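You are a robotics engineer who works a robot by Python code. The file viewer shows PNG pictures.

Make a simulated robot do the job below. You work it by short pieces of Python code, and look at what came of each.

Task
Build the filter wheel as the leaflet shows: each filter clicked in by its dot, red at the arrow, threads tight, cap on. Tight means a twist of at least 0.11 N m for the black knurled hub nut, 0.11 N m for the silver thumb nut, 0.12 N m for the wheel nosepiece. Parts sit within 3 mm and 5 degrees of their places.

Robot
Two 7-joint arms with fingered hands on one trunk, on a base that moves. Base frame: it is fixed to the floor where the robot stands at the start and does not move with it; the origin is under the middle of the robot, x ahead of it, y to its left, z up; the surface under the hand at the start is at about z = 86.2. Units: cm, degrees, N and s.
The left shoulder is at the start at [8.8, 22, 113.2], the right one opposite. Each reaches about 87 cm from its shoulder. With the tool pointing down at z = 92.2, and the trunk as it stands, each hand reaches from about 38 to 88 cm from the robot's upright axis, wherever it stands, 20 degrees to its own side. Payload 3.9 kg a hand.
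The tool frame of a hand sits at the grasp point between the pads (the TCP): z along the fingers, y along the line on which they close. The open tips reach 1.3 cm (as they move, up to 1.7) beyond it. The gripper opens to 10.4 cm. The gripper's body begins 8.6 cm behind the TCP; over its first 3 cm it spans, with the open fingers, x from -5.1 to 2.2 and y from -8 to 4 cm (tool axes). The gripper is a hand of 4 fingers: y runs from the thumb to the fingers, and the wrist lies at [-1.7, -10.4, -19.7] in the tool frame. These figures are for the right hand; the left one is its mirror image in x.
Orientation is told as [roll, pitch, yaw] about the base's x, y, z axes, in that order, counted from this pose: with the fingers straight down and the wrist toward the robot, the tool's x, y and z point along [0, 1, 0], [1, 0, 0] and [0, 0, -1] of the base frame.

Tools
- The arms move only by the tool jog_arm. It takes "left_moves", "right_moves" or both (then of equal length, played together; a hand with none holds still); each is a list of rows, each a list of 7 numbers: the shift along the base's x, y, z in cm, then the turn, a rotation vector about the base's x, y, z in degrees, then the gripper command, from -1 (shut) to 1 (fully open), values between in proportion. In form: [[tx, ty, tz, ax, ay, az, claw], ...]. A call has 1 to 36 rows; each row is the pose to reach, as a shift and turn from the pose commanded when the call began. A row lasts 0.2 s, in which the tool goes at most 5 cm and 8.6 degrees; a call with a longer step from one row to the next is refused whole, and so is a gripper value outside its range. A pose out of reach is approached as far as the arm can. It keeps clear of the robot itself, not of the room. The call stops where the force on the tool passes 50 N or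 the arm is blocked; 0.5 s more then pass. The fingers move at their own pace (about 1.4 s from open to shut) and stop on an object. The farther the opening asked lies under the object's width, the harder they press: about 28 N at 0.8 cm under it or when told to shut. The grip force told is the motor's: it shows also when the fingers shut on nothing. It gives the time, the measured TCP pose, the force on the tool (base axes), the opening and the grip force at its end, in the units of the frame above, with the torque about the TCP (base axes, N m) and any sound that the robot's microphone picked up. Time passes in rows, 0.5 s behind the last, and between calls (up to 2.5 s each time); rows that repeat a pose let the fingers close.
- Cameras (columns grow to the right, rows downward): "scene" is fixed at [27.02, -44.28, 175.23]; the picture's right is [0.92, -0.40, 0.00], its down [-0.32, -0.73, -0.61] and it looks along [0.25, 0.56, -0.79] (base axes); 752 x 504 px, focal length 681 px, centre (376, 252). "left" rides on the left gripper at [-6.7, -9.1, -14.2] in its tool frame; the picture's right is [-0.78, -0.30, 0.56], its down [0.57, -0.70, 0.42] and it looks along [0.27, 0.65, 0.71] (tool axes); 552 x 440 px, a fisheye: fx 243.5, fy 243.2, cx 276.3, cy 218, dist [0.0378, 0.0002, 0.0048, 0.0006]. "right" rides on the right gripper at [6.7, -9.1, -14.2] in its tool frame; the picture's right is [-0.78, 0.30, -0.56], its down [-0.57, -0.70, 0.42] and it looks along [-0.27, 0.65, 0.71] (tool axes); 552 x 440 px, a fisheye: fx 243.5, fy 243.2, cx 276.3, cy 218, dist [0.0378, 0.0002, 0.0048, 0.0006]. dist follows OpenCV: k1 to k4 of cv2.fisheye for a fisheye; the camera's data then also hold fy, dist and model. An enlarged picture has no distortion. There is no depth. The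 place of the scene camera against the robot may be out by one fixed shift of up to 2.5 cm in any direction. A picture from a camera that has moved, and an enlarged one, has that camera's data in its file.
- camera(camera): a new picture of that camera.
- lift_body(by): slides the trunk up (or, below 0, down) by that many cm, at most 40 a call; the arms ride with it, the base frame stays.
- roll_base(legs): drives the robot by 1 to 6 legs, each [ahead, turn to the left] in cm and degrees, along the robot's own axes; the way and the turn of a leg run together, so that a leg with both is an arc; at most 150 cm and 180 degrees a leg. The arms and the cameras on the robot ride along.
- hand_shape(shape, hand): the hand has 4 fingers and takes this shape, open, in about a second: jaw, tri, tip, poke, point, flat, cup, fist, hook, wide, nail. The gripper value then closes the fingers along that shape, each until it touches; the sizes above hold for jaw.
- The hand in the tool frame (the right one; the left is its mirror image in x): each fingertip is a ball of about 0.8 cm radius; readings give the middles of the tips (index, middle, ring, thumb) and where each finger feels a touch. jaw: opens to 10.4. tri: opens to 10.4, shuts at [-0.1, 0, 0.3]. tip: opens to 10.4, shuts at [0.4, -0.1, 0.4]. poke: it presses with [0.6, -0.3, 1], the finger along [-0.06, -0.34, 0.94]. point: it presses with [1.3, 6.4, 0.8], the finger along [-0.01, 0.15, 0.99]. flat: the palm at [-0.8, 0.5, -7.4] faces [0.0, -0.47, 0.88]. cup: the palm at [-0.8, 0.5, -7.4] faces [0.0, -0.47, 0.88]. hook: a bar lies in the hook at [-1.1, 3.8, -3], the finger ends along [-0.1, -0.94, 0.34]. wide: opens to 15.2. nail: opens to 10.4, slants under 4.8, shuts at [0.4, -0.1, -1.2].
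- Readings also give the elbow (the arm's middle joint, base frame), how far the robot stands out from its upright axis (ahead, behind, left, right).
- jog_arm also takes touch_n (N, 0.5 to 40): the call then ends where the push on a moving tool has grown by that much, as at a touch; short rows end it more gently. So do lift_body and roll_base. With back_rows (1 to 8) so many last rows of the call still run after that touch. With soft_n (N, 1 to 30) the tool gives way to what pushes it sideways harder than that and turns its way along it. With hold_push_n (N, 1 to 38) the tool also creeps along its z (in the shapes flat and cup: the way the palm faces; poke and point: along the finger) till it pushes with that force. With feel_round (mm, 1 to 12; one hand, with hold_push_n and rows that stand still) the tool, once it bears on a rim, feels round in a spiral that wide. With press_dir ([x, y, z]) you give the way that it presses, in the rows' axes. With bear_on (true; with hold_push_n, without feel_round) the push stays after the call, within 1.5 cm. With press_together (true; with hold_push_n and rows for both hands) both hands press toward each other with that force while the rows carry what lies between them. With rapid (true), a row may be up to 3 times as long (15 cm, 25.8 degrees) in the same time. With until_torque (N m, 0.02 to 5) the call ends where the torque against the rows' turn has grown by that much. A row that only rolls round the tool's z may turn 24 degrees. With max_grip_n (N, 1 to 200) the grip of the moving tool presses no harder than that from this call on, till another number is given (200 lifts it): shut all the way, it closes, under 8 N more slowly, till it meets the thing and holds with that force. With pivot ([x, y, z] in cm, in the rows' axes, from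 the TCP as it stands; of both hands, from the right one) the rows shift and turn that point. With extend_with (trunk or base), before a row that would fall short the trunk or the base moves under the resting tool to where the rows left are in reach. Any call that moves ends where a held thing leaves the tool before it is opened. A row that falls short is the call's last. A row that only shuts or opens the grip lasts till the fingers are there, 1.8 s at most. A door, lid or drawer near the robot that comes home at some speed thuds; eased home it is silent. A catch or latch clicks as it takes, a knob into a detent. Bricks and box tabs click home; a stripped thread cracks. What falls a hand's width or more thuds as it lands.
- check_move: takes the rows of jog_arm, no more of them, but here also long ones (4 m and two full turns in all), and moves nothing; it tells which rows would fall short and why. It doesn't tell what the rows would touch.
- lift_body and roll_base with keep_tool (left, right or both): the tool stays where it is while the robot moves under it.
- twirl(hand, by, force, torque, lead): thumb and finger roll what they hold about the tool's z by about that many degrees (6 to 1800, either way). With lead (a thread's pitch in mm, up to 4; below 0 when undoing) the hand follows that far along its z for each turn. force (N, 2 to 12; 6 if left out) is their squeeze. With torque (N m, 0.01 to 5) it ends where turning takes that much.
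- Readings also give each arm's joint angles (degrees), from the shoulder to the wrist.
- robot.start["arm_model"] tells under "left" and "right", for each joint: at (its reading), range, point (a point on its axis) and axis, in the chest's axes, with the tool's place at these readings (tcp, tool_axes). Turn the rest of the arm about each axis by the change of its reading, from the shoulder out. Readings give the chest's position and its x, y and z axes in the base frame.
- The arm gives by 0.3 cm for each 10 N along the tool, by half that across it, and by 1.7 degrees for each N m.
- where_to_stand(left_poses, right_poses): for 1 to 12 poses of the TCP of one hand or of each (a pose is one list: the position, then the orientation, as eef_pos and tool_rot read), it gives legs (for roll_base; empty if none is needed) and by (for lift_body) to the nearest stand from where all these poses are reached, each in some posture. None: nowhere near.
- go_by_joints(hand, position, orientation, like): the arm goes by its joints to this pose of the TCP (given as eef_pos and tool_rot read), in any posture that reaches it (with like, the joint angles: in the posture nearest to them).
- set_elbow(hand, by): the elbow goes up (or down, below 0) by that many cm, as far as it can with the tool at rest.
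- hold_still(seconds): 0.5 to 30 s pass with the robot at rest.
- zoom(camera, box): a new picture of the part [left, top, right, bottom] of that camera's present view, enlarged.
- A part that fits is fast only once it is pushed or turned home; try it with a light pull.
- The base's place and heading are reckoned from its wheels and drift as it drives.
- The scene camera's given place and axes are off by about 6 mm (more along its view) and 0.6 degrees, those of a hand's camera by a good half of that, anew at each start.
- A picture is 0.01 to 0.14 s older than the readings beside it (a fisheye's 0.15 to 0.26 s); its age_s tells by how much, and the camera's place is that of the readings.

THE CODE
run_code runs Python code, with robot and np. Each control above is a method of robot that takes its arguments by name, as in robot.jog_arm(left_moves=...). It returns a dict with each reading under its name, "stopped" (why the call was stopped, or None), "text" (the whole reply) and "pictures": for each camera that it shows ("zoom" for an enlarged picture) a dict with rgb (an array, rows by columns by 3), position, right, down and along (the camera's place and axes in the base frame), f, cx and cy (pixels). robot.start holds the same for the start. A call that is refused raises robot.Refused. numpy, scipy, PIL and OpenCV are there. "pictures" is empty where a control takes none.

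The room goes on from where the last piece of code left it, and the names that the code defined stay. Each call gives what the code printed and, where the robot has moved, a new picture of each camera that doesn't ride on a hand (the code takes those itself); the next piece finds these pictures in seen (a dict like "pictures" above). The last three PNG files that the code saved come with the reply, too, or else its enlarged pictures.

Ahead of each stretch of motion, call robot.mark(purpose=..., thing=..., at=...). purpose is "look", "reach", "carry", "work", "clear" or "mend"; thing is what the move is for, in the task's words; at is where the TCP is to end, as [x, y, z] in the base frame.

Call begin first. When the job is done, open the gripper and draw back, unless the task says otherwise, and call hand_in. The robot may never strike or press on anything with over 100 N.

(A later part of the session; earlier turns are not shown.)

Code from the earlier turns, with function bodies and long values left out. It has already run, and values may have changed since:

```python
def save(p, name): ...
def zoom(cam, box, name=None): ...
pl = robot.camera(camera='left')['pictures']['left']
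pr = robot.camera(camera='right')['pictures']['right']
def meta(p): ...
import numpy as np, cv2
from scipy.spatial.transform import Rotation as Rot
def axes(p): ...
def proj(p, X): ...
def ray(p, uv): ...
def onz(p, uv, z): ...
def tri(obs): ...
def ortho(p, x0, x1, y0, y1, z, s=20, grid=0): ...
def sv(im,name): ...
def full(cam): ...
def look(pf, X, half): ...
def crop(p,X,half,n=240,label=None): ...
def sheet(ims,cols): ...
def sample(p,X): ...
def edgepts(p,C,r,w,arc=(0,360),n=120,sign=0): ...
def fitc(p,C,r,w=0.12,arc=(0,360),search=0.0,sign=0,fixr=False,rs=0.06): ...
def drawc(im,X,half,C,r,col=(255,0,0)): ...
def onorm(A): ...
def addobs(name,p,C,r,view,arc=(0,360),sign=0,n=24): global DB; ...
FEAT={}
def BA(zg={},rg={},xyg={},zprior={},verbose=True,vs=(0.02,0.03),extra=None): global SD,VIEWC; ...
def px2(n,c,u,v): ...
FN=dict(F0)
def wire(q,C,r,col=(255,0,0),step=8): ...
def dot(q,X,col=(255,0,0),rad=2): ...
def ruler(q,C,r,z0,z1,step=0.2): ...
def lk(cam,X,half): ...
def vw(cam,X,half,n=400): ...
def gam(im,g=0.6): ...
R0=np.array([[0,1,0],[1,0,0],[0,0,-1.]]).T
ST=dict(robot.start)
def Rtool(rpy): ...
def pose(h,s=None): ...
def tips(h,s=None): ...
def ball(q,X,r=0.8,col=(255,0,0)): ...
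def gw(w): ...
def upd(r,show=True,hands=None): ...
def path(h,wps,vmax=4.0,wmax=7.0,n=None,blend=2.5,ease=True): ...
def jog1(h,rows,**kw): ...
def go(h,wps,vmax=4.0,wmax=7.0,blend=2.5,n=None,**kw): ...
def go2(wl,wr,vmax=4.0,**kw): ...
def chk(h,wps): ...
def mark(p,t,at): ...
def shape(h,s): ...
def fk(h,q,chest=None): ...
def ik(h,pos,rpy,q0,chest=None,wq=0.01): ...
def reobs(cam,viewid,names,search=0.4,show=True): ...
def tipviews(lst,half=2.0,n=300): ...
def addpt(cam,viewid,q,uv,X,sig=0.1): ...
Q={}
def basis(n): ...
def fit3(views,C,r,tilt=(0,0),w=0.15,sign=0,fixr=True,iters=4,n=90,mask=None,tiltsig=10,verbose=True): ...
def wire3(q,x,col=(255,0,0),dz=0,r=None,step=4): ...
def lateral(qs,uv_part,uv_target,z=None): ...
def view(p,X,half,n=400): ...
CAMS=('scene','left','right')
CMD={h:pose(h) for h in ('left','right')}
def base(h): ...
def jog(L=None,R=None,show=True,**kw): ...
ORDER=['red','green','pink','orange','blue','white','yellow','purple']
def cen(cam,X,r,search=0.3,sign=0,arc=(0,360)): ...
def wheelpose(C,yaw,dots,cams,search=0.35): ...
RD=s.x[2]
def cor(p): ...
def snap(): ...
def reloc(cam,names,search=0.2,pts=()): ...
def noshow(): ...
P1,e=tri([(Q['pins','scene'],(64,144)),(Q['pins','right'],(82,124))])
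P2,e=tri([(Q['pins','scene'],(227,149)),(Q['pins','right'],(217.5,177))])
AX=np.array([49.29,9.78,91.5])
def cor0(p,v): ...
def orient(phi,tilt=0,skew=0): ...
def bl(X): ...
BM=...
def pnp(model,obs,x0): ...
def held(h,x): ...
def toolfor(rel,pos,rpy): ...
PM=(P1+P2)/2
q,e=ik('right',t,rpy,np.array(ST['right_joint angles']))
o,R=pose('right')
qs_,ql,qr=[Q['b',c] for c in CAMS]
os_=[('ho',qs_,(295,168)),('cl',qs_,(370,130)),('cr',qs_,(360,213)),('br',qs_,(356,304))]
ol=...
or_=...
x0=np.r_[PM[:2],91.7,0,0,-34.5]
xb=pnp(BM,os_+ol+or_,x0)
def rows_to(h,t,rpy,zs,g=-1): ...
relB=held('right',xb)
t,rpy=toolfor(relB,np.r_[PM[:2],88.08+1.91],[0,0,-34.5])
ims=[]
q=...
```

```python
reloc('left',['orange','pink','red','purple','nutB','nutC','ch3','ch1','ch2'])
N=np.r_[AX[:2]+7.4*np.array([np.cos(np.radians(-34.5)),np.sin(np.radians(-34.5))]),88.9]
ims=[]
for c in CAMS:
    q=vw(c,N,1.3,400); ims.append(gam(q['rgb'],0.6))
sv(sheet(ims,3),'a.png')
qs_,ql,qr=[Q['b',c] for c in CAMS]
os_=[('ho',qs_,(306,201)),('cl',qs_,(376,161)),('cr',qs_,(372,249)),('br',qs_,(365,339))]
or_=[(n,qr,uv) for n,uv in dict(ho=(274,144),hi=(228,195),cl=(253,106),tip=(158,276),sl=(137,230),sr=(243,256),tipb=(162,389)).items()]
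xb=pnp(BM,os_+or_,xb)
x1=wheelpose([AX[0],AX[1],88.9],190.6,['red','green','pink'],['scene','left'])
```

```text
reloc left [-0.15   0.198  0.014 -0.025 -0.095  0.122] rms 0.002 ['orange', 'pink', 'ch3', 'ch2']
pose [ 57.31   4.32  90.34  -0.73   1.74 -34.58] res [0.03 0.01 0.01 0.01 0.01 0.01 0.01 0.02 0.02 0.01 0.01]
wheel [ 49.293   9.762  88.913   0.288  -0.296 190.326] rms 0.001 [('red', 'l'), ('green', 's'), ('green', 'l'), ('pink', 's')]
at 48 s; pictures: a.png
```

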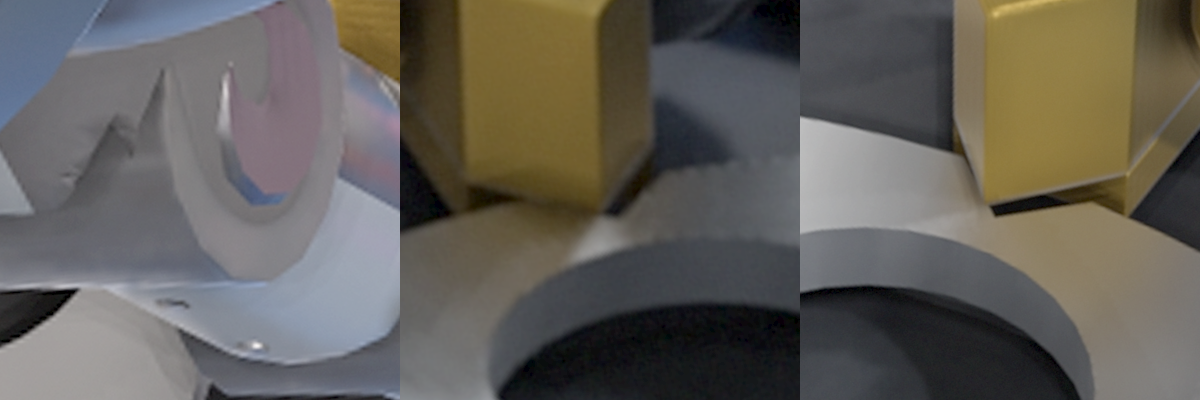

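```python
relB=held('right',xb)
t,rpy=toolfor(relB,np.r_[PM[:2]+0.02*np.array([-0.57,-0.82]),88.08+1.91],[-0.7,1.0,-32.2]); print(t,rpy)
mark('work','brass detent block',t)
jog(R=rows_to('right',t,rpy,[0.4,0.3,0.15,0.0,-0.12,-0.25]),touch_n=6)
snap(); ims=[]
for c in CAMS:
    q=vw(c,PM+[0,0,0],3,500); Q['b',c]=q; ims.append(gam(q['rgb'],0.8))
sv(sheet(ims,3),'a.png')
```

```text
[57.61862245  4.20760007 89.84073471] [-18.19431388  -7.48564706  37.96938958]
t=49.8 stopped: None ["right joints allow a turn about the tool's z of: [80.0, -210.0]"]
  right [57.42, 4.01, 89.81] [-18.5, -7.9, 38.2] F [1.7, -1.8, 4.3] T [-0.01, -0.01, -0.01] w 0.69 gf 14.9
     right_fingertips: [[0.71, 0.8, 0.52], [-1.11, -0.1, -5.76], [-3.0, -0.51, -6.37], [-0.05, -1.45, 0.23]]
     right_touch: [[0.63, 0.39, 0.45], -, -, [0.12, -0.89, 0.26]]
     right_joint angles: [40.2, 19.9, -49.2, 109.7, 10.1, -81.8, 24.3]
     off command [-0.2  -0.2   0.22]
at 50 s; pictures: scene, a.png
```

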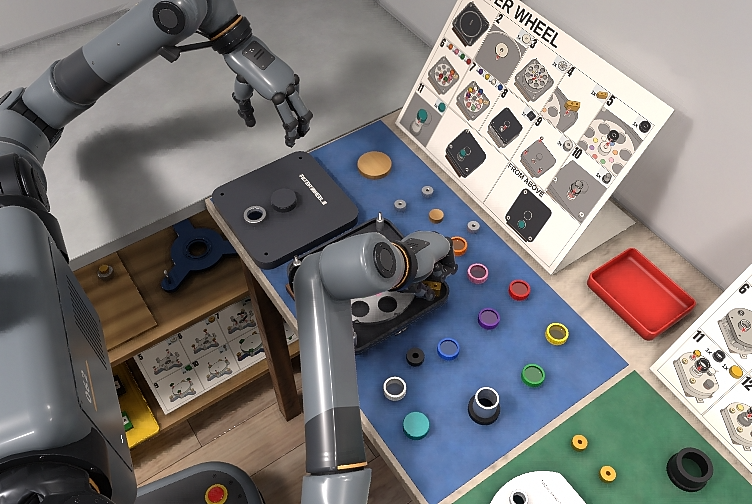

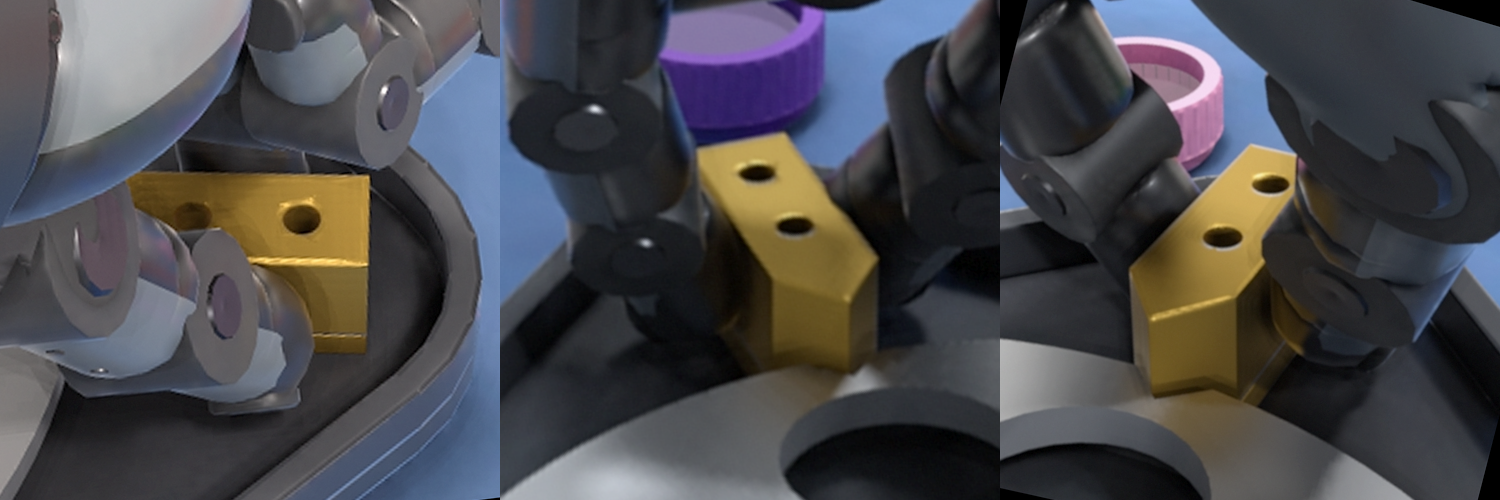

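```python
qs_,ql,qr=[Q['b',c] for c in CAMS]
os_=[('ho',qs_,(301,218)),('cl',qs_,(370,176)),('cr',qs_,(368,265)),('br',qs_,(366,353))]
ol=[(n,ql,uv) for n,uv in dict(ho=(257,171),hi=(294,224),cr=(285,132),tip=(349,300),sl=(272,287),sr=(378,258)).items()]
reloc('left',['orange','pink','ch3','ch2'])
for n,q,uv in ol: q['position']=FN['left']['position']+0*q['position']
ql2=vw('left',PM,3,500)
or_=[(n,qr,uv) for n,uv in dict(ho=(270,182),hi=(222,236),cl=(251,144),tip=(150,319),sl=(129,270),sr=(237,298)).items()]
xb=pnp(BM,os_+or_,xb)
print(onz(qs_,np.array([366,353.]),88.08), xb[:3]+Rot.from_euler('xyz',xb[3:],degrees=True).apply(BM['br']))
noshow()
```

```text
reloc left [-0.187  0.154  0.056 -0.057 -0.07   0.122] rms 0.002 ['orange', 'pink', 'ch3', 'ch2']
pose [ 57.28   4.4   89.81   0.44  -0.89 -33.13] res [0.03 0.02 0.02 0.02 0.01 0.   0.03 0.   0.03 0.02]
[58.09531383  3.00488068 88.08      ] [58.15941871  3.06928828 87.92677799]
at 50 s; pictures: none.png
```

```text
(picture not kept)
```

```python
o,R=pose('right')
mark('clear','brass detent block',o+[0,0,4])
jog(R=[[0,0,0.1,0,0,0,gw(2.2)]],show=False)
HN=FEAT['hubnut']; rpy=[0,0,31]; R=Rtool(rpy); t=np.r_[HN[:2],HN[2]-0.45]-R@np.array([0.43,-0.14,0.35]); print(t)
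mark('reach','black knurled hub nut',t)
go('right',[(o+[0,0,3.2],None,gw(2.3)),([55,0.5,94],[-6,-2,33],gw(3.6)),(t+[0,0,4.2],rpy,gw(3.8)),(t+[0,0,0.1],rpy,gw(3.7))],vmax=3,blend=1.5)
print(tips('right').round(2))
snap(); ims=[]
for c in CAMS:
    q=vw(c,HN[:3]-[0,0,.5],3.3,400); q['rgb']=gam(q['rgb'],0.7)
    for tt in tips('right')[[0,3]]: ball(q,tt,0.65)
    wire(q,HN[:3],HN[3],(0,255,0)); ims.append(q['rgb'])
ims.append(gam(vw('left',PM,3,400)['rgb'],0.7)); ims.append(gam(vw('scene',PM,3,400)['rgb'],0.7))
sv(sheet(ims,3),'a.png')
```

```text
[51.11144134 -4.41069362 87.30741689]
t=52.7 stopped: None ["right joints allow a turn about the tool's z of: [60.0, -220.0]"]
  right [51.01, -4.47, 87.54] [-0.2, -0.1, 31.3] F [0.1, 1.0, 1.2] T [-0.02, 0.02, 0.01] w 3.8 gf 0.1
     right_fingertips: [[0.89, 2.57, 0.42], [-1.03, -0.41, -4.58], [-2.98, -0.68, -5.39], [0.06, -2.69, 0.29]]
     right_touch: [-, -, -, [0.39, -3.07, 1.32]]
     right_joint angles: [23.1, 24.9, -33.4, 125.4, 24.5, -89.8, 23.1]
     off command [-0.1  -0.06  0.13]
[[52.74 -2.38 87.12]
 [51.18 -5.55 92.12]
 [51.96 -7.36 92.94]
 [48.68 -5.82 87.25]]
at 53 s; pictures: scene, a.png
```

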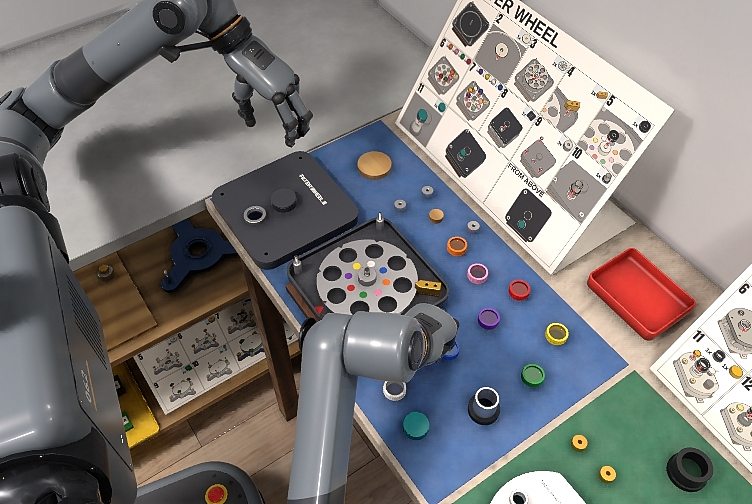

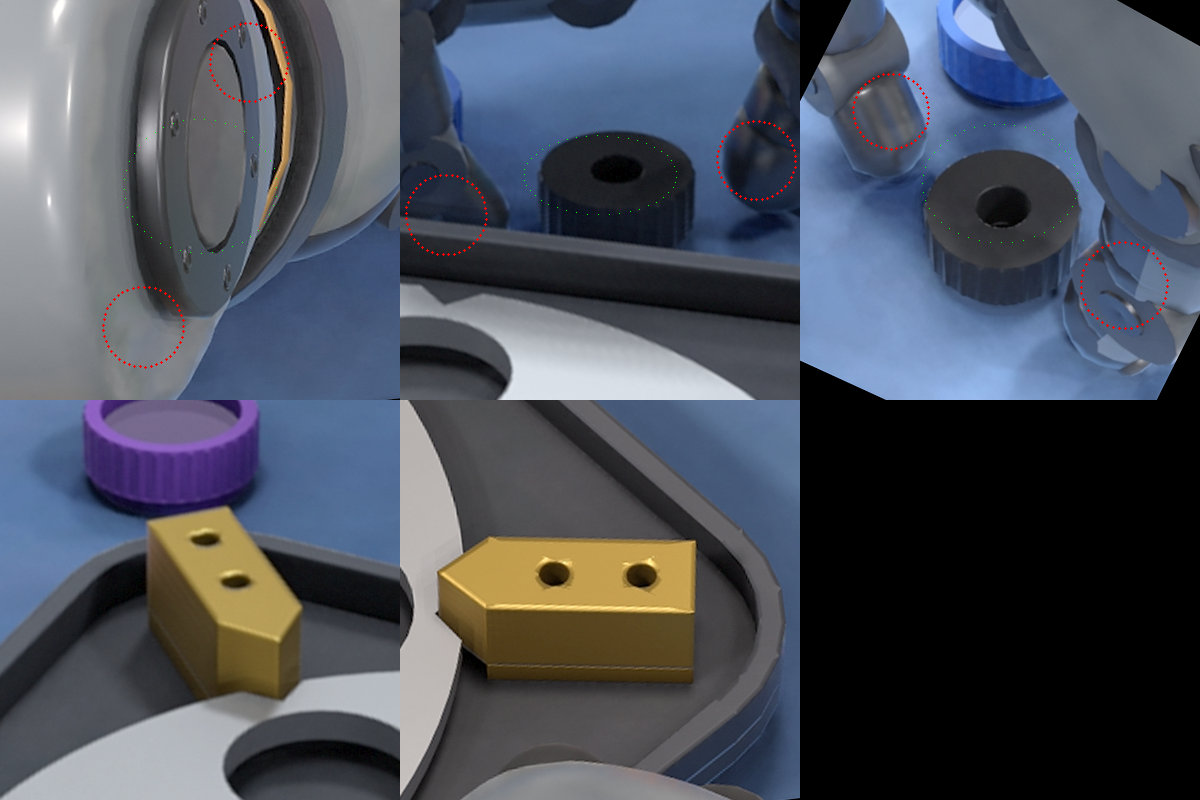

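```python
def toolpose(cam):
    p=FN[cam]; A=p['_A0']; sx=1 if cam=='right' else -1
    M=MOUNT[cam]; R=A.T@M[1]; return p['_o0']-R@M[0],R
MOUNT={}
for c,p in (('left',pl),('right',pr)):
    o,R=pose(c,robot.start); MOUNT[c]=(R.T@(p['position']-o), onorm(axes(p))@R)
print(toolpose('right')[0], pose('right')[0])
snap(); print(toolpose('right')[0], FN['right']['age_s']); ims=[]
reloc('left',['orange','pink','red','purple','ch3','ch2','ch1','white','cap','nose'],search=0.35)
for c in CAMS[1:]:
    q=vw(c,HN[:3]-[0,0,.5],3.3,400); q['rgb']=gam(q['rgb'],0.7)
    for tt in tips('right')[[0,3]]: ball(q,tt,0.65)
    wire(q,HN[:3],HN[3],(0,255,0)); ims.append(q['rgb'])
sv(sheet(ims,3),'a.png')
```

```text
[50.78126821 -4.25859988 87.36738351] [51.01 -4.47 87.54]
[50.78126821 -4.25859988 87.36738351] 0.223
reloc left [-0.215  0.201  0.063  0.013 -0.009  0.036] rms 0.003 ['orange', 'pink', 'purple', 'ch3', 'ch2', 'cap']
at 53 s; pictures: a.png
```

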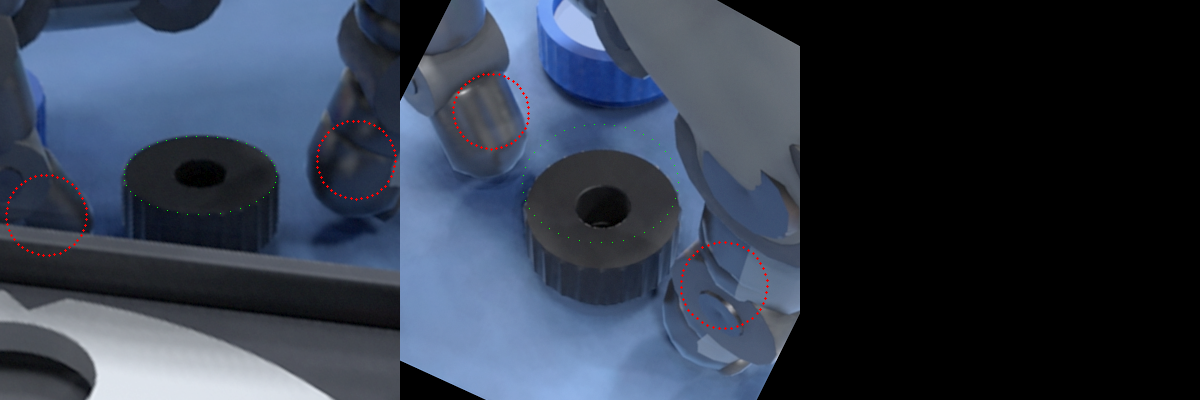

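```python
for c in ('left','right'):
    p=FN[c]; o,R=pose(c); o2,R2=toolpose(c)
    print(c,'cam in tool',(R.T@(p['_o0']-o)).round(2),MOUNT[c][0].round(2),'rot diff',np.degrees(Rot.from_matrix(R2@R.T).as_rotvec()).round(2),'tcp diff',(o2-o).round(2))
r=robot.camera(camera='right'); print(r['text']); print(meta(r['pictures']['right']))
r=robot.check_move(right_moves=[[0,0,0,0,0,0,gw(3.7)]]); print(r['text']); print(tips('right').round(2))
```

```text
left cam in tool [ -6.99  -9.07 -14.21] [ -6.75  -8.9  -14.14] rot diff [-0.01  0.12 -0.03] tcp diff [-0.33 -0.03  0.05]
right cam in tool [  6.87  -9.16 -14.08] [  6.63  -9.05 -14.24] rot diff [0.13 0.05 0.14] tcp diff [-0.23  0.21 -0.17]
taken
{'position': [39.57, -3.33, 101.58], 'right': [0.6547, -0.509, 0.5588], 'down': [-0.3003, -0.8536, -0.4256], 'along': [0.6936, 0.1109, -0.7117], 'f': 243.5, 'cx': 276.3, 'cy': 218.0, 'fy': 243.2, 'dist': [0.0378, 0.0002, 0.0048, 0.0006], 'model': 'fisheye', 'age_s': 0.223}
every row is in reach
right fingertips at the last pose, as now bent (base frame): [[52.7, -2.3, 87.0], [51.1, -5.5, 92.0], [51.9, -7.3, 92.8], [48.6, -5.8, 87.1]]
[[52.74 -2.38 87.12]
 [51.18 -5.55 92.12]
 [51.96 -7.36 92.94]
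 [48.68 -5.82 87.25]]
at 53 s; pictures: scene
```

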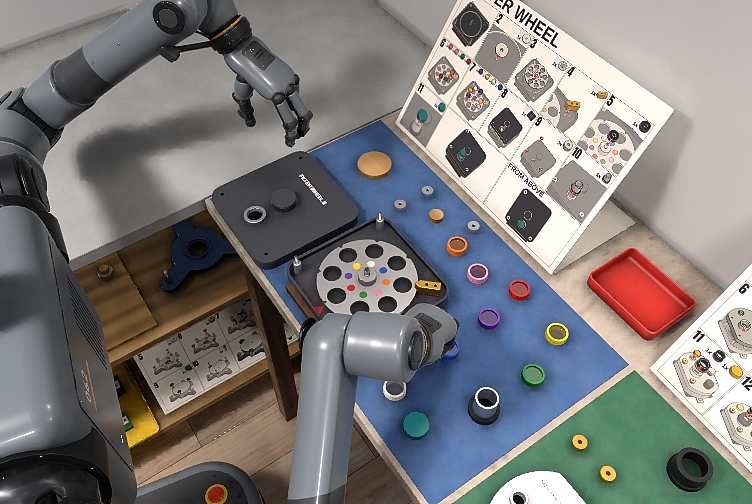

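```python
mark('reach','black knurled hub nut',pose('right')[0])
jog(R=[[0,0,0.03,0,0,0,-1]]*3,max_grip_n=10)
o,R=pose('right')
offN=np.array([0.43,-0.2,0.1])
t=np.r_[AX[:2],AX[2]+0.6+1.41]-R@offN
mark('carry','black knurled hub nut',t)
go('right',[(o+[0,0,3.5],),(o+[-0.2,2.5,6.8],),(t+[0,-2,0.9],),(t,)],vmax=3,blend=1.5)
print(tips('right').round(2))
snap(); ims=[]
for c in CAMS:
    q=vw(c,AX+[0,0,0.8],2.6,500); Q['n',c]=q; ims.append(gam(q['rgb'],0.6))
sv(sheet(ims,3),'a.png')
```

```text
t=54.8 stopped: None ["right joints allow a turn about the tool's z of: [60.0, -220.0]"]
  right [50.98, -4.41, 87.55] [-0.2, -0.2, 31.2] F [0.6, 0.1, 2.1] T [-0.03, 0.03, 0.01] w 2.17 gf 6.1
     right_mean force: [0.36, 0.0, 1.86]
     right_fingertips: [[0.8, 1.72, 0.39], [-1.07, -0.42, -5.46], [-3.02, -0.73, -6.17], [-0.06, -1.98, 0.34]]
     right_touch: [[0.71, 1.21, 0.42], -, -, [0.02, -1.62, 0.62]]
     right_joint angles: [23.1, 24.9, -33.4, 125.4, 24.5, -89.8, 23.1]
     off command [-0.13  0.    0.11]
t=57.0 stopped: None ["right joints allow a turn about the tool's z of: [40.0, -220.0]"]
  right [49.62, 9.49, 93.55] [-0.3, -0.1, 31.2] F [0.4, 1.4, 0.0] T [0.04, -0.03, 0.02] w 2.22 gf 4.4
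     right_fingertips: [[0.82, 1.61, 0.37], [-1.13, -0.3, -5.52], [-3.01, -0.56, -6.17], [-0.06, -1.98, 0.34]]
     right_touch: [[0.59, 1.07, 0.44], -, -, [0.04, -1.33, 0.29]]
     right_joint angles: [44.1, 12.9, -46.4, 115.3, 23.2, -97.4, 40.3]
     off command [-0.19 -0.03  0.05]
[[50.57 11.02 93.18]
 [49.93  8.39 99.08]
 [50.67  6.65 99.73]
 [47.96  8.41 93.21]]
at 57 s; pictures: scene, a.png
```

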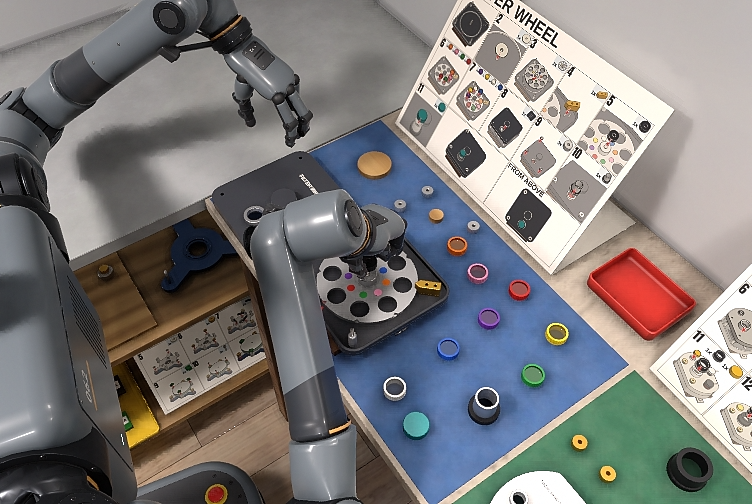

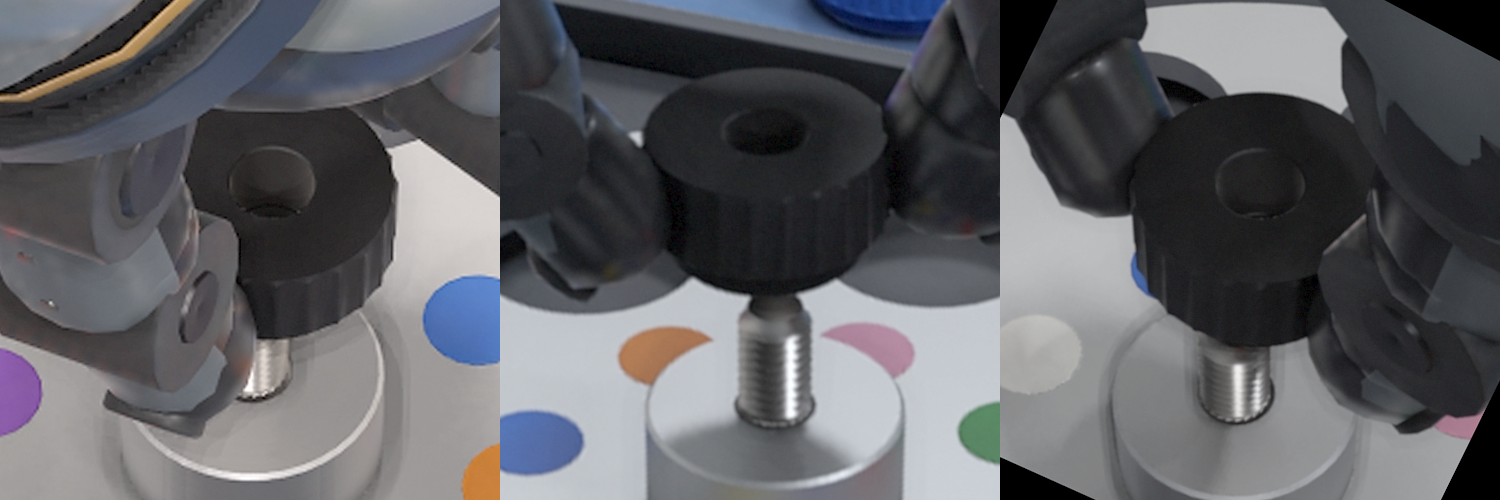

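```python
WH=np.array([49.293,9.757,88.911]); WY=190.3
for k,n in enumerate(ORDER):
    a=np.radians(WY+45*k); FEAT['d'+n]=np.r_[WH+RD*np.array([np.cos(a),np.sin(a),0]),0.594]
DOTS=['d'+n for n in ORDER]
reloc('left',DOTS+['orange','pink','ch3','ch2','ch1','cap'],search=0.35)
reloc('right',DOTS+['orange','pink','nutB','nutA','nutC'],search=0.35)
ps=[lk(c,AX+[0,0,1.5],2.2) for c in CAMS]
qs=[view(p,AX+[0,0,0.8],2.6,500) for p in ps]
sv(sheet([gam(q['rgb'],0.5) for q in qs],3),'a.png')
```

```text
reloc left [-0.188  0.168  0.045 -0.006 -0.027  0.07 ] rms 0.003 ['dred', 'dgreen', 'dpink', 'dorange', 'dblue', 'dyellow', 'dpurple', 'orange', 'pink', 'ch3', 'ch2', 'cap']
reloc right [ 0.346  0.014  0.004 -0.017  0.069 -0.024] rms 0.002 ['dred', 'dgreen', 'dwhite', 'dyellow', 'dpurple', 'nutB']
at 57 s; pictures: a.png
```

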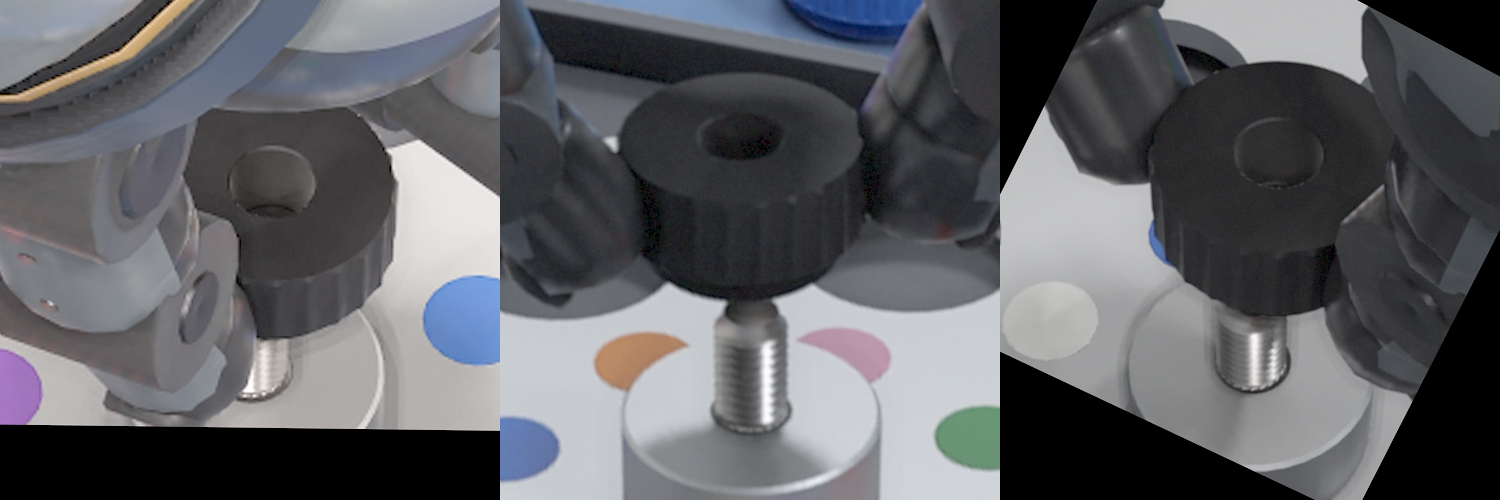

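```python
C0,e=tri(list(zip(qs,[(272,181),(240,136),(279,152)]))); print(C0.round(3),np.round(e,3))
x=fit3(ps,C0,1.255,w=0.08)
ims=[]
for p in ps:
    q=view(p,AX+[0,0,1.3],1.9,500); q['rgb']=gam(q['rgb'],0.5); wire3(q,x); wire3(q,x,r=0.44); wire3(q,x,dz=-1.1,col=(255,255,0)); ims.append(q['rgb'])
sv(sheet(ims,3),'a.png')
o,R=pose('right'); print(R.T@(x[:3]-o))
```

```text
[49.493  9.568 93.586] [0.063 0.062 0.094]
C [49.492  9.559 93.596] tilt deg [0.6 4.3] r 1.255 inliers [(26, 51), (29, 62), (31, 45)]
[ 0.12477051 -0.07364574 -0.04676782]
at 57 s; pictures: a.png
```

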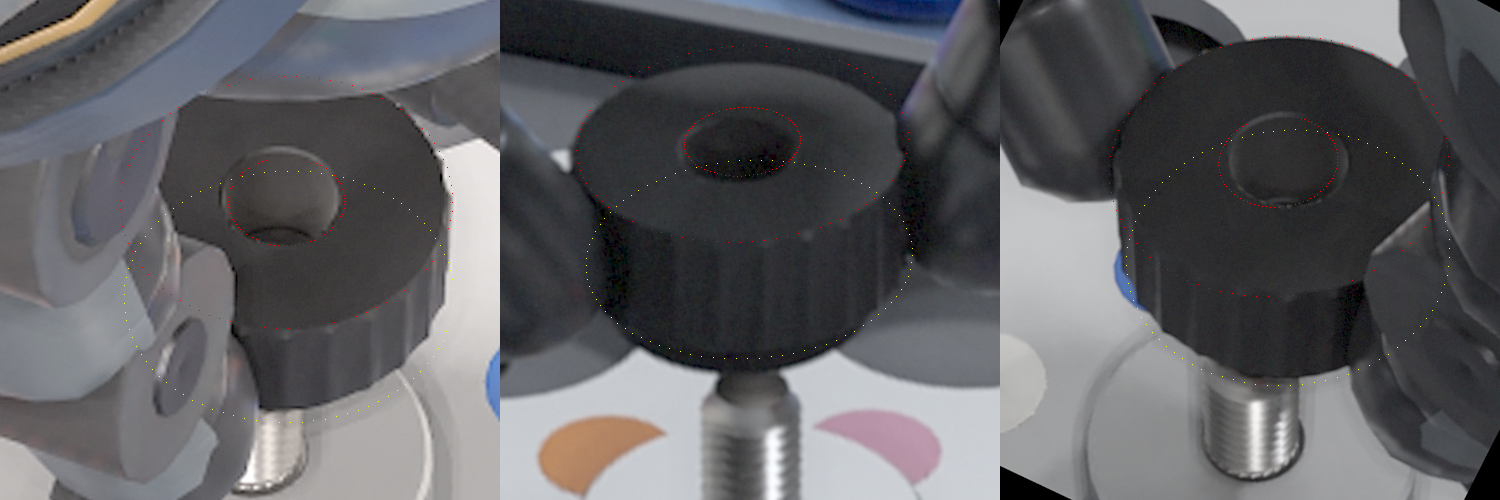

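```python
print([FN[c]['age_s'] for c in CAMS], FN['right']['_o0'])
upd(robot.hold_still(seconds=0.5),hands=['right'])
snap(); print([FN[c]['age_s'] for c in CAMS], FN['right']['_o0'])
reloc('left',DOTS+['orange','pink','ch3','ch2','ch1','cap'],search=0.35)
reloc('right',DOTS+['orange','pink','nutB','nutA','nutC'],search=0.35)
ps=[lk(c,AX+[0,0,1.],2.6) for c in CAMS]
qs=[view(p,AX+[0,0,0.8],2.6,500) for p in ps]
sv(sheet([gam(q['rgb'],0.5) for q in qs],3),'a.png')
```

```text
[0.094, 0.165, 0.206] [ 38.2   10.68 107.58]
t=57.5 stopped: None []
  right [49.62, 9.46, 93.58] [-0.2, -0.2, 31.2] F [0.0, -1.1, 0.4] T [0.01, -0.01, -0.02] w 2.22 gf 4.7
     right_mean force: [0.15, 0.23, -0.21]
     right_fingertips: [[0.82, 1.61, 0.37], [-1.13, -0.3, -5.52], [-3.01, -0.56, -6.17], [-0.06, -1.98, 0.34]]
     right_touch: [[0.53, 1.11, 0.4], -, -, [0.02, -1.4, 0.3]]
     right_joint angles: [44.0, 12.9, -46.4, 115.4, 23.2, -97.3, 40.2]
[0.106, 0.176, 0.218] [ 38.3   10.52 107.65]
reloc left [-0.199  0.185  0.027  0.002 -0.034  0.052] rms 0.004 ['dred', 'dgreen', 'dpink', 'dorange', 'dblue', 'dwhite', 'dyellow', 'dpurple', 'orange', 'pink', 'ch3', 'ch2', 'cap']
reloc right [ 0.003 -0.162  0.055  0.046  0.04   0.021] rms 0.003 ['dred', 'dgreen', 'dpink', 'dwhite', 'dyellow', 'dpurple', 'nutB']
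at 58 s; pictures: scene, a.png
```

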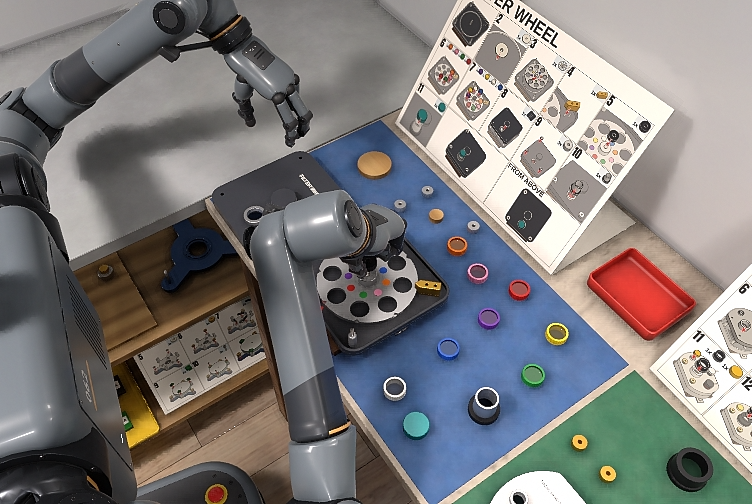

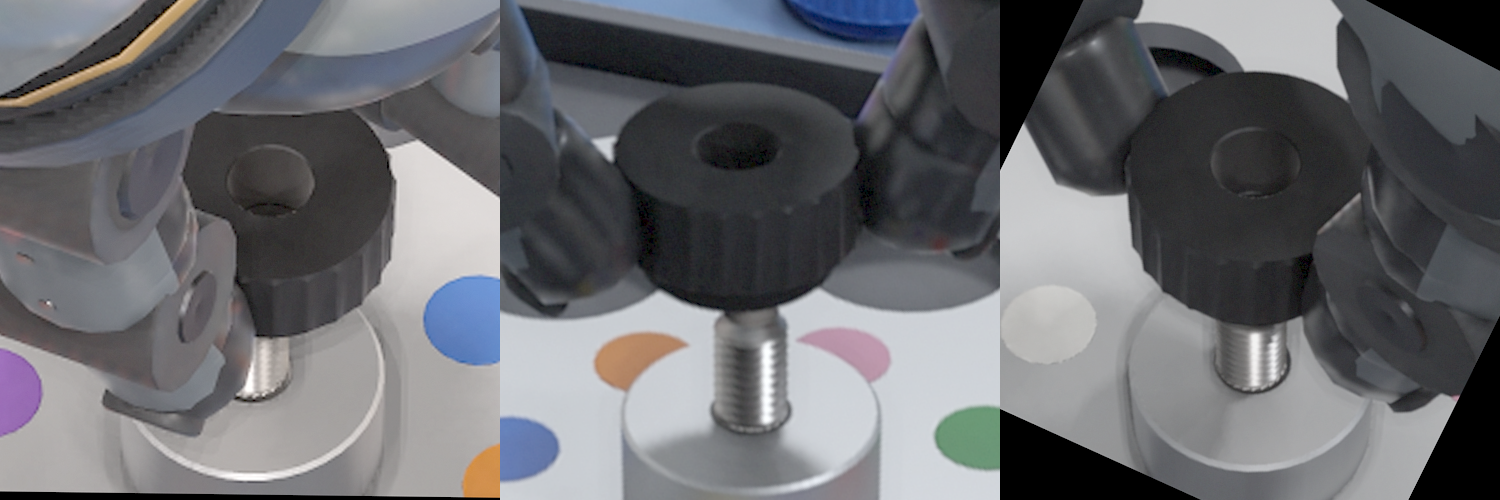

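```python
C0,e=tri(list(zip(qs,[(270.5,180),(236,146),(255,162)]))); print(C0.round(3),np.round(e,3))
x=fit3(ps,C0,1.255,w=0.08)
ims=[]
for p in ps:
    q=view(p,AX+[0,0,1.3],1.9,500); q['rgb']=gam(q['rgb'],0.5); wire3(q,x); wire3(q,x,r=0.44); wire3(q,x,dz=-1.0,col=(255,255,0)); ims.append(q['rgb'])
sv(sheet(ims,3),'a.png')
o,R=pose('right'); print(R.T@(x[:3]-o))
```

```text
[49.491  9.716 93.486] [0.006 0.003 0.009]
C [49.489  9.721 93.49 ] tilt deg [ 1.  -0.3] r 1.255 inliers [(45, 66), (54, 75), (39, 66)]
[0.2910397  0.02267    0.08950787]
at 58 s; pictures: a.png
```

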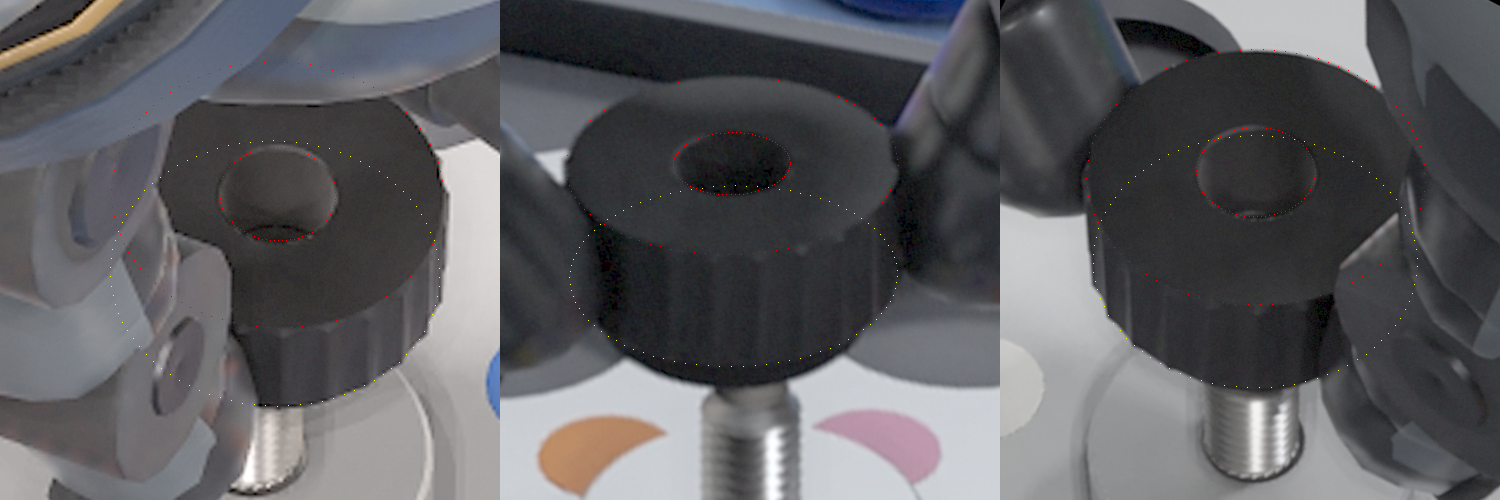

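```python
d=AX[:2]-(x[:2]-1.41*x[3:5]); print(d)
o,R=pose('right')
mark('carry','black knurled hub nut',o+[d[0],d[1],-1.0])
jog(R=[[d[0],d[1],z,0,0,0,-1] for z in (-0.1,-0.3,-0.5,-0.65,-0.8,-0.95,-1.1,-1.25,-1.4,-1.55,-1.7,-1.85)],touch_n=2.5)
def meas(X,r,cams=CAMS,w=0.12,half=None,sign=0,rl=True,name='a.png',dz=-1.0,hole=None,tiltsig=10,g=0.5):
    snap()
    if rl:
        if 'left' in cams: reloc('left',REF['left'],search=0.35)
        if 'right' in cams: reloc('right',REF['right'],search=0.35)
    half=half or r+0.9
    ps=[lk(c,X,half*1.1) for c in cams]; ps=[p for p in ps if p is not None]
    x=fit3(ps,X,r,w=w,sign=sign,tiltsig=tiltsig); ims=[]
    for p in ps:
        q=view(p,np.array(X)-[0,0,0.5],half,400); q['rgb']=gam(q['rgb'],g); wire3(q,x); wire3(q,x,dz=dz,col=(255,255,0))
        if hole: wire3(q,x,r=hole)
        ims.append(q['rgb'])
    sv(sheet(ims,3),name); return x
REF={'left':DOTS+['orange','pink','ch3','ch2','ch1','cap'],'right':DOTS+['orange','pink','nutB','nutA','nutC']}
o2,R=pose('right')
x=meas(np.r_[AX[:2],93.49+o2[2]-o[2]],1.255,hole=0.44)
```

```text
[-0.17485423  0.05210119]
t=60.4 stopped: stopped in row 12 (right hand): the force on the tool changed by as much as was asked; the commanded pose now lies on the row's line, as far along as the tool got ["right joints allow a turn about the tool's z of: [40.0, -220.0]", "stopped in row 12 (right hand): the force on the tool changed by as much as was asked; the commanded pose now lies on the row's line, as far along as the tool got"]
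  right [49.32, 9.61, 92.0] [-0.1, -0.2, 31.2] F [0.0, -0.5, 1.0] T [0.0, 0.01, 0.0] w 2.21 gf 6.5
     right_fingertips: [[0.82, 1.61, 0.37], [-1.16, -0.3, -5.77], [-2.95, -0.55, -6.33], [-0.06, -1.98, 0.34]]
     right_touch: [[0.58, 1.03, 0.35], -, -, [0.03, -1.44, 0.32]]
     right_joint angles: [42.4, 13.4, -47.8, 115.3, 21.8, -95.6, 40.4]
reloc left [-0.197  0.194  0.028 -0.017 -0.039  0.075] rms 0.004 ['dred', 'dgreen', 'dblue', 'dwhite', 'dyellow', 'dpurple', 'orange', 'pink', 'ch3', 'ch2']
reloc right [ 0.106 -0.066  0.027  0.048  0.029 -0.044] rms 0.002 ['dred', 'dgreen', 'dwhite', 'dyellow', 'dpurple', 'nutB']
C [49.286  9.774 92.037] tilt deg [ 0.4 -0. ] r 1.252 inliers [(44, 73), (53, 67), (33, 41)]
at 60 s; pictures: scene, a.png
```

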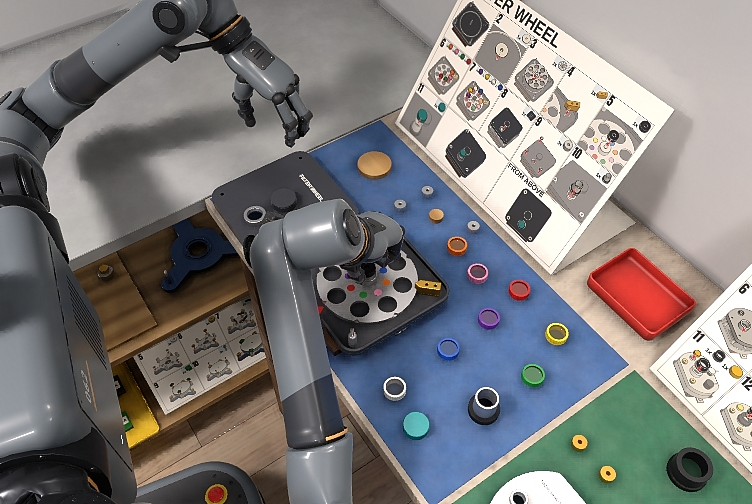

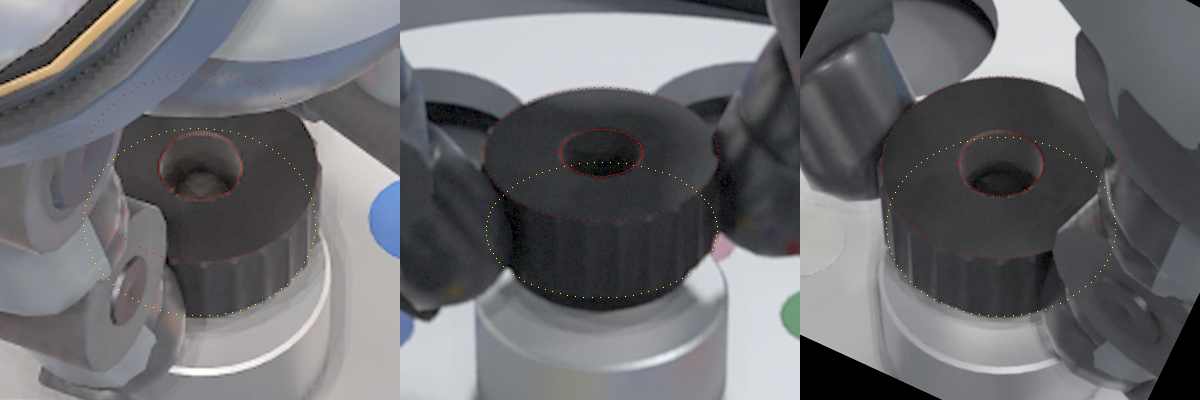

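```python
mark('work','black knurled hub nut',pose('right')[0]-[0,0,0.44])
r=robot.twirl(hand='right',by=720,force=7,torque=0.15,lead=1.25); upd(r,hands=['right']); CMD['right']=pose('right')
x=meas(np.r_[AX[:2],91.8],1.255,hole=0.44,w=0.2)
```

```text
t=120.6 stopped: None ['fingers rolled: 560.0', 'strokes: 8']
  right [49.13, 9.71, 91.8] [1.2, 0.2, 9.7] F [0.1, 0.0, -0.6] T [-0.03, -0.03, -0.02] w 2.93 gf 0.1
     right_mean force: [0.14, 0.02, 0.49]
     right_fingertips: [[0.88, 2.22, 0.4], [-1.07, -0.43, -4.57], [-3.07, -0.71, -5.55], [0.01, -2.34, 0.26]]
     right_joint angles: [52.3, 18.4, -57.7, 114.8, 22.9, -101.6, 71.0]
reloc left [-0.189  0.201  0.019  0.005 -0.032  0.052] rms 0.004 ['dred', 'dgreen', 'dblue', 'dwhite', 'dyellow', 'dpurple', 'orange', 'pink', 'ch3', 'ch2', 'cap']
reloc right [ 0.053  0.06   0.067 -0.045 -0.017 -0.006] rms 0.003 ['dred', 'dwhite', 'dyellow', 'dpurple', 'orange', 'nutB', 'nutA', 'nutC']
C [49.274  9.791 91.772] tilt deg [-1.5  1.7] r 1.291 inliers [(18, 27), (38, 49), (33, 39)]
at 121 s; pictures: scene, a.png
```

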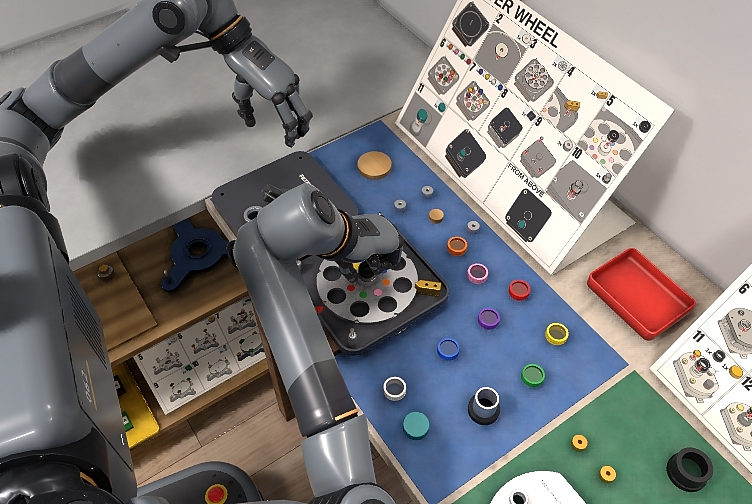

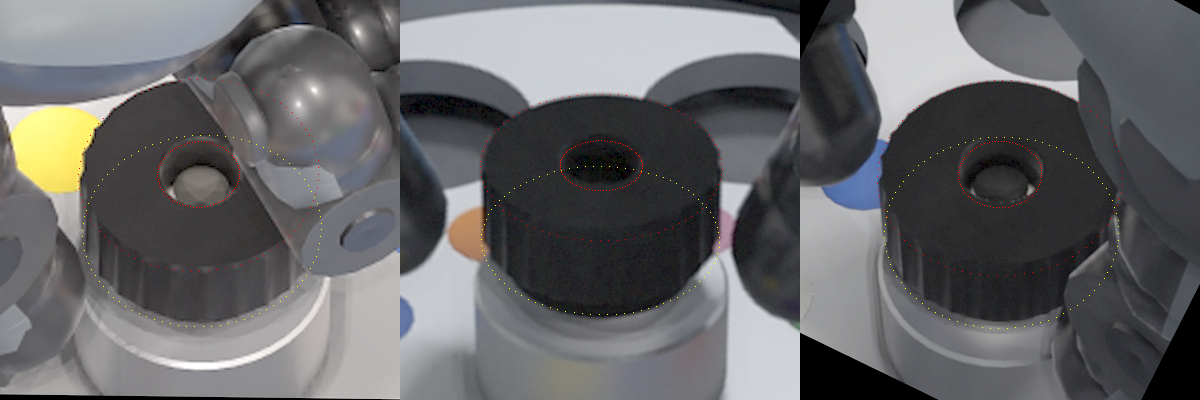

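```python
print(r['text']); print({k:v for k,v in r.items() if k not in('text','pictures') and not k.startswith(('left','right'))})
qs=[vw(c,np.r_[AX[:2],91.5],1.6,500) for c in CAMS]
for q in qs: q['rgb']=gam(q['rgb'],0.45)
ruler(qs[1],AX,1.255,90,92.2,0.1); ruler(qs[2],AX,1.255,90,92.2,0.1)
sv(sheet([q['rgb'] for q in qs],3),'a.png')
```

```text
time_s: 120.6
left_eef_pos: [43.9, 35.03, 99.93]
left_tool_rot: [-0.2, 0.3, -50.0]
left_ft_force: [0.2, -0.3, 0.3]
left_mean force: [0.09, 0.03, -0.06]
left_torque: [0.0, -0.02, 0.01]
left_gripper_width: 6.22
left_gripper_force: 0.1
left_shape: tri
left_fingertips: [[-0.99, 3.9, 0.44], [1.03, 3.9, 0.35], [2.99, -0.76, -5.31], [-0.02, -3.98, 0.32]]
left_joint angles: [-2.1, 65.1, 29.2, 126.7, 97.2, -91.0, -18.3]
left_elbow: [9.17, 49.35, 101.49]
right_eef_pos: [49.13, 9.71, 91.8]
right_tool_rot: [1.2, 0.2, 9.7]
right_ft_force: [0.1, 0.0, -0.6]
right_mean force: [0.14, 0.02, 0.49]
right_torque: [-0.03, -0.03, -0.02]
right_gripper_width: 2.93
right_gripper_force: 0.1
right_shape: tip
right_fingertips: [[0.88, 2.22, 0.4], [-1.07, -0.43, -4.57], [-3.07, -0.71, -5.55], [0.01, -2.34, 0.26]]
right_joint angles: [52.3, 18.4, -57.7, 114.8, 22.9, -101.6, 71.0]
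right_elbow: [32.51, -25.28, 96.9]
trunk travel left (down, up): [-57.6, 36.4]
robot x, y, heading: [-0.19, -0.14, 0.1]
stands out: [54.0, 23.5, 56.6, 31.9]
chest position: [-0.02, 0.01, 112.3]
chest axes: [[1.0, 0.0, -0.0001], [0.0, 1.0, -0.0001], [0.0001, 0.0001, 1.0]]
fingers rolled: 560.0
strokes: 8
{'stopped': None, 'time_s': 120.6, 'trunk travel left (down, up)': [-57.6, 36.4], 'robot x, y, heading': [-0.19, -0.14, 0.1], 'stands out': [54.0, 23.5, 56.6, 31.9], 'chest position': [-0.02, 0.01, 112.3], 'chest axes': [[1.0, 0.0, -0.0001], [0.0, 1.0, -0.0001], [0.0001, 0.0001, 1.0]], 'fingers rolled': 560.0, 'strokes': 8}
at 121 s; pictures: a.png
```

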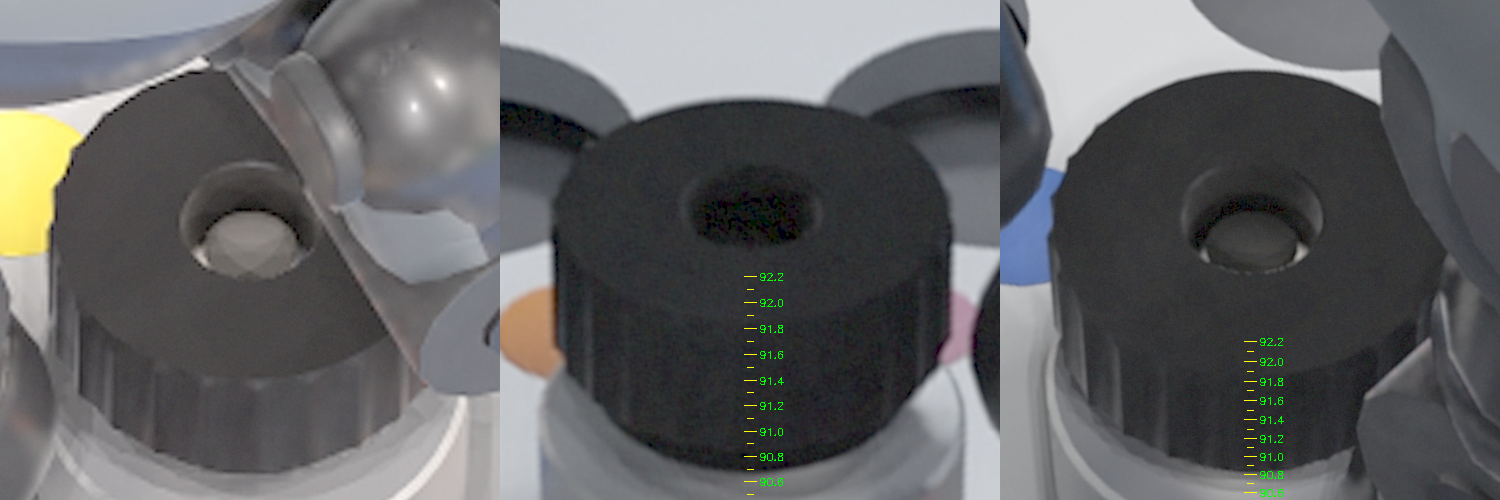

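```python
C0,e=tri(list(zip(qs,[(249,220),(252,205),(252,220)]))); print(C0.round(3),np.round(e,3))
noshow()
```

```text
[49.275  9.774 91.84 ] [0.005 0.012 0.016]
at 121 s; pictures: none.png
```

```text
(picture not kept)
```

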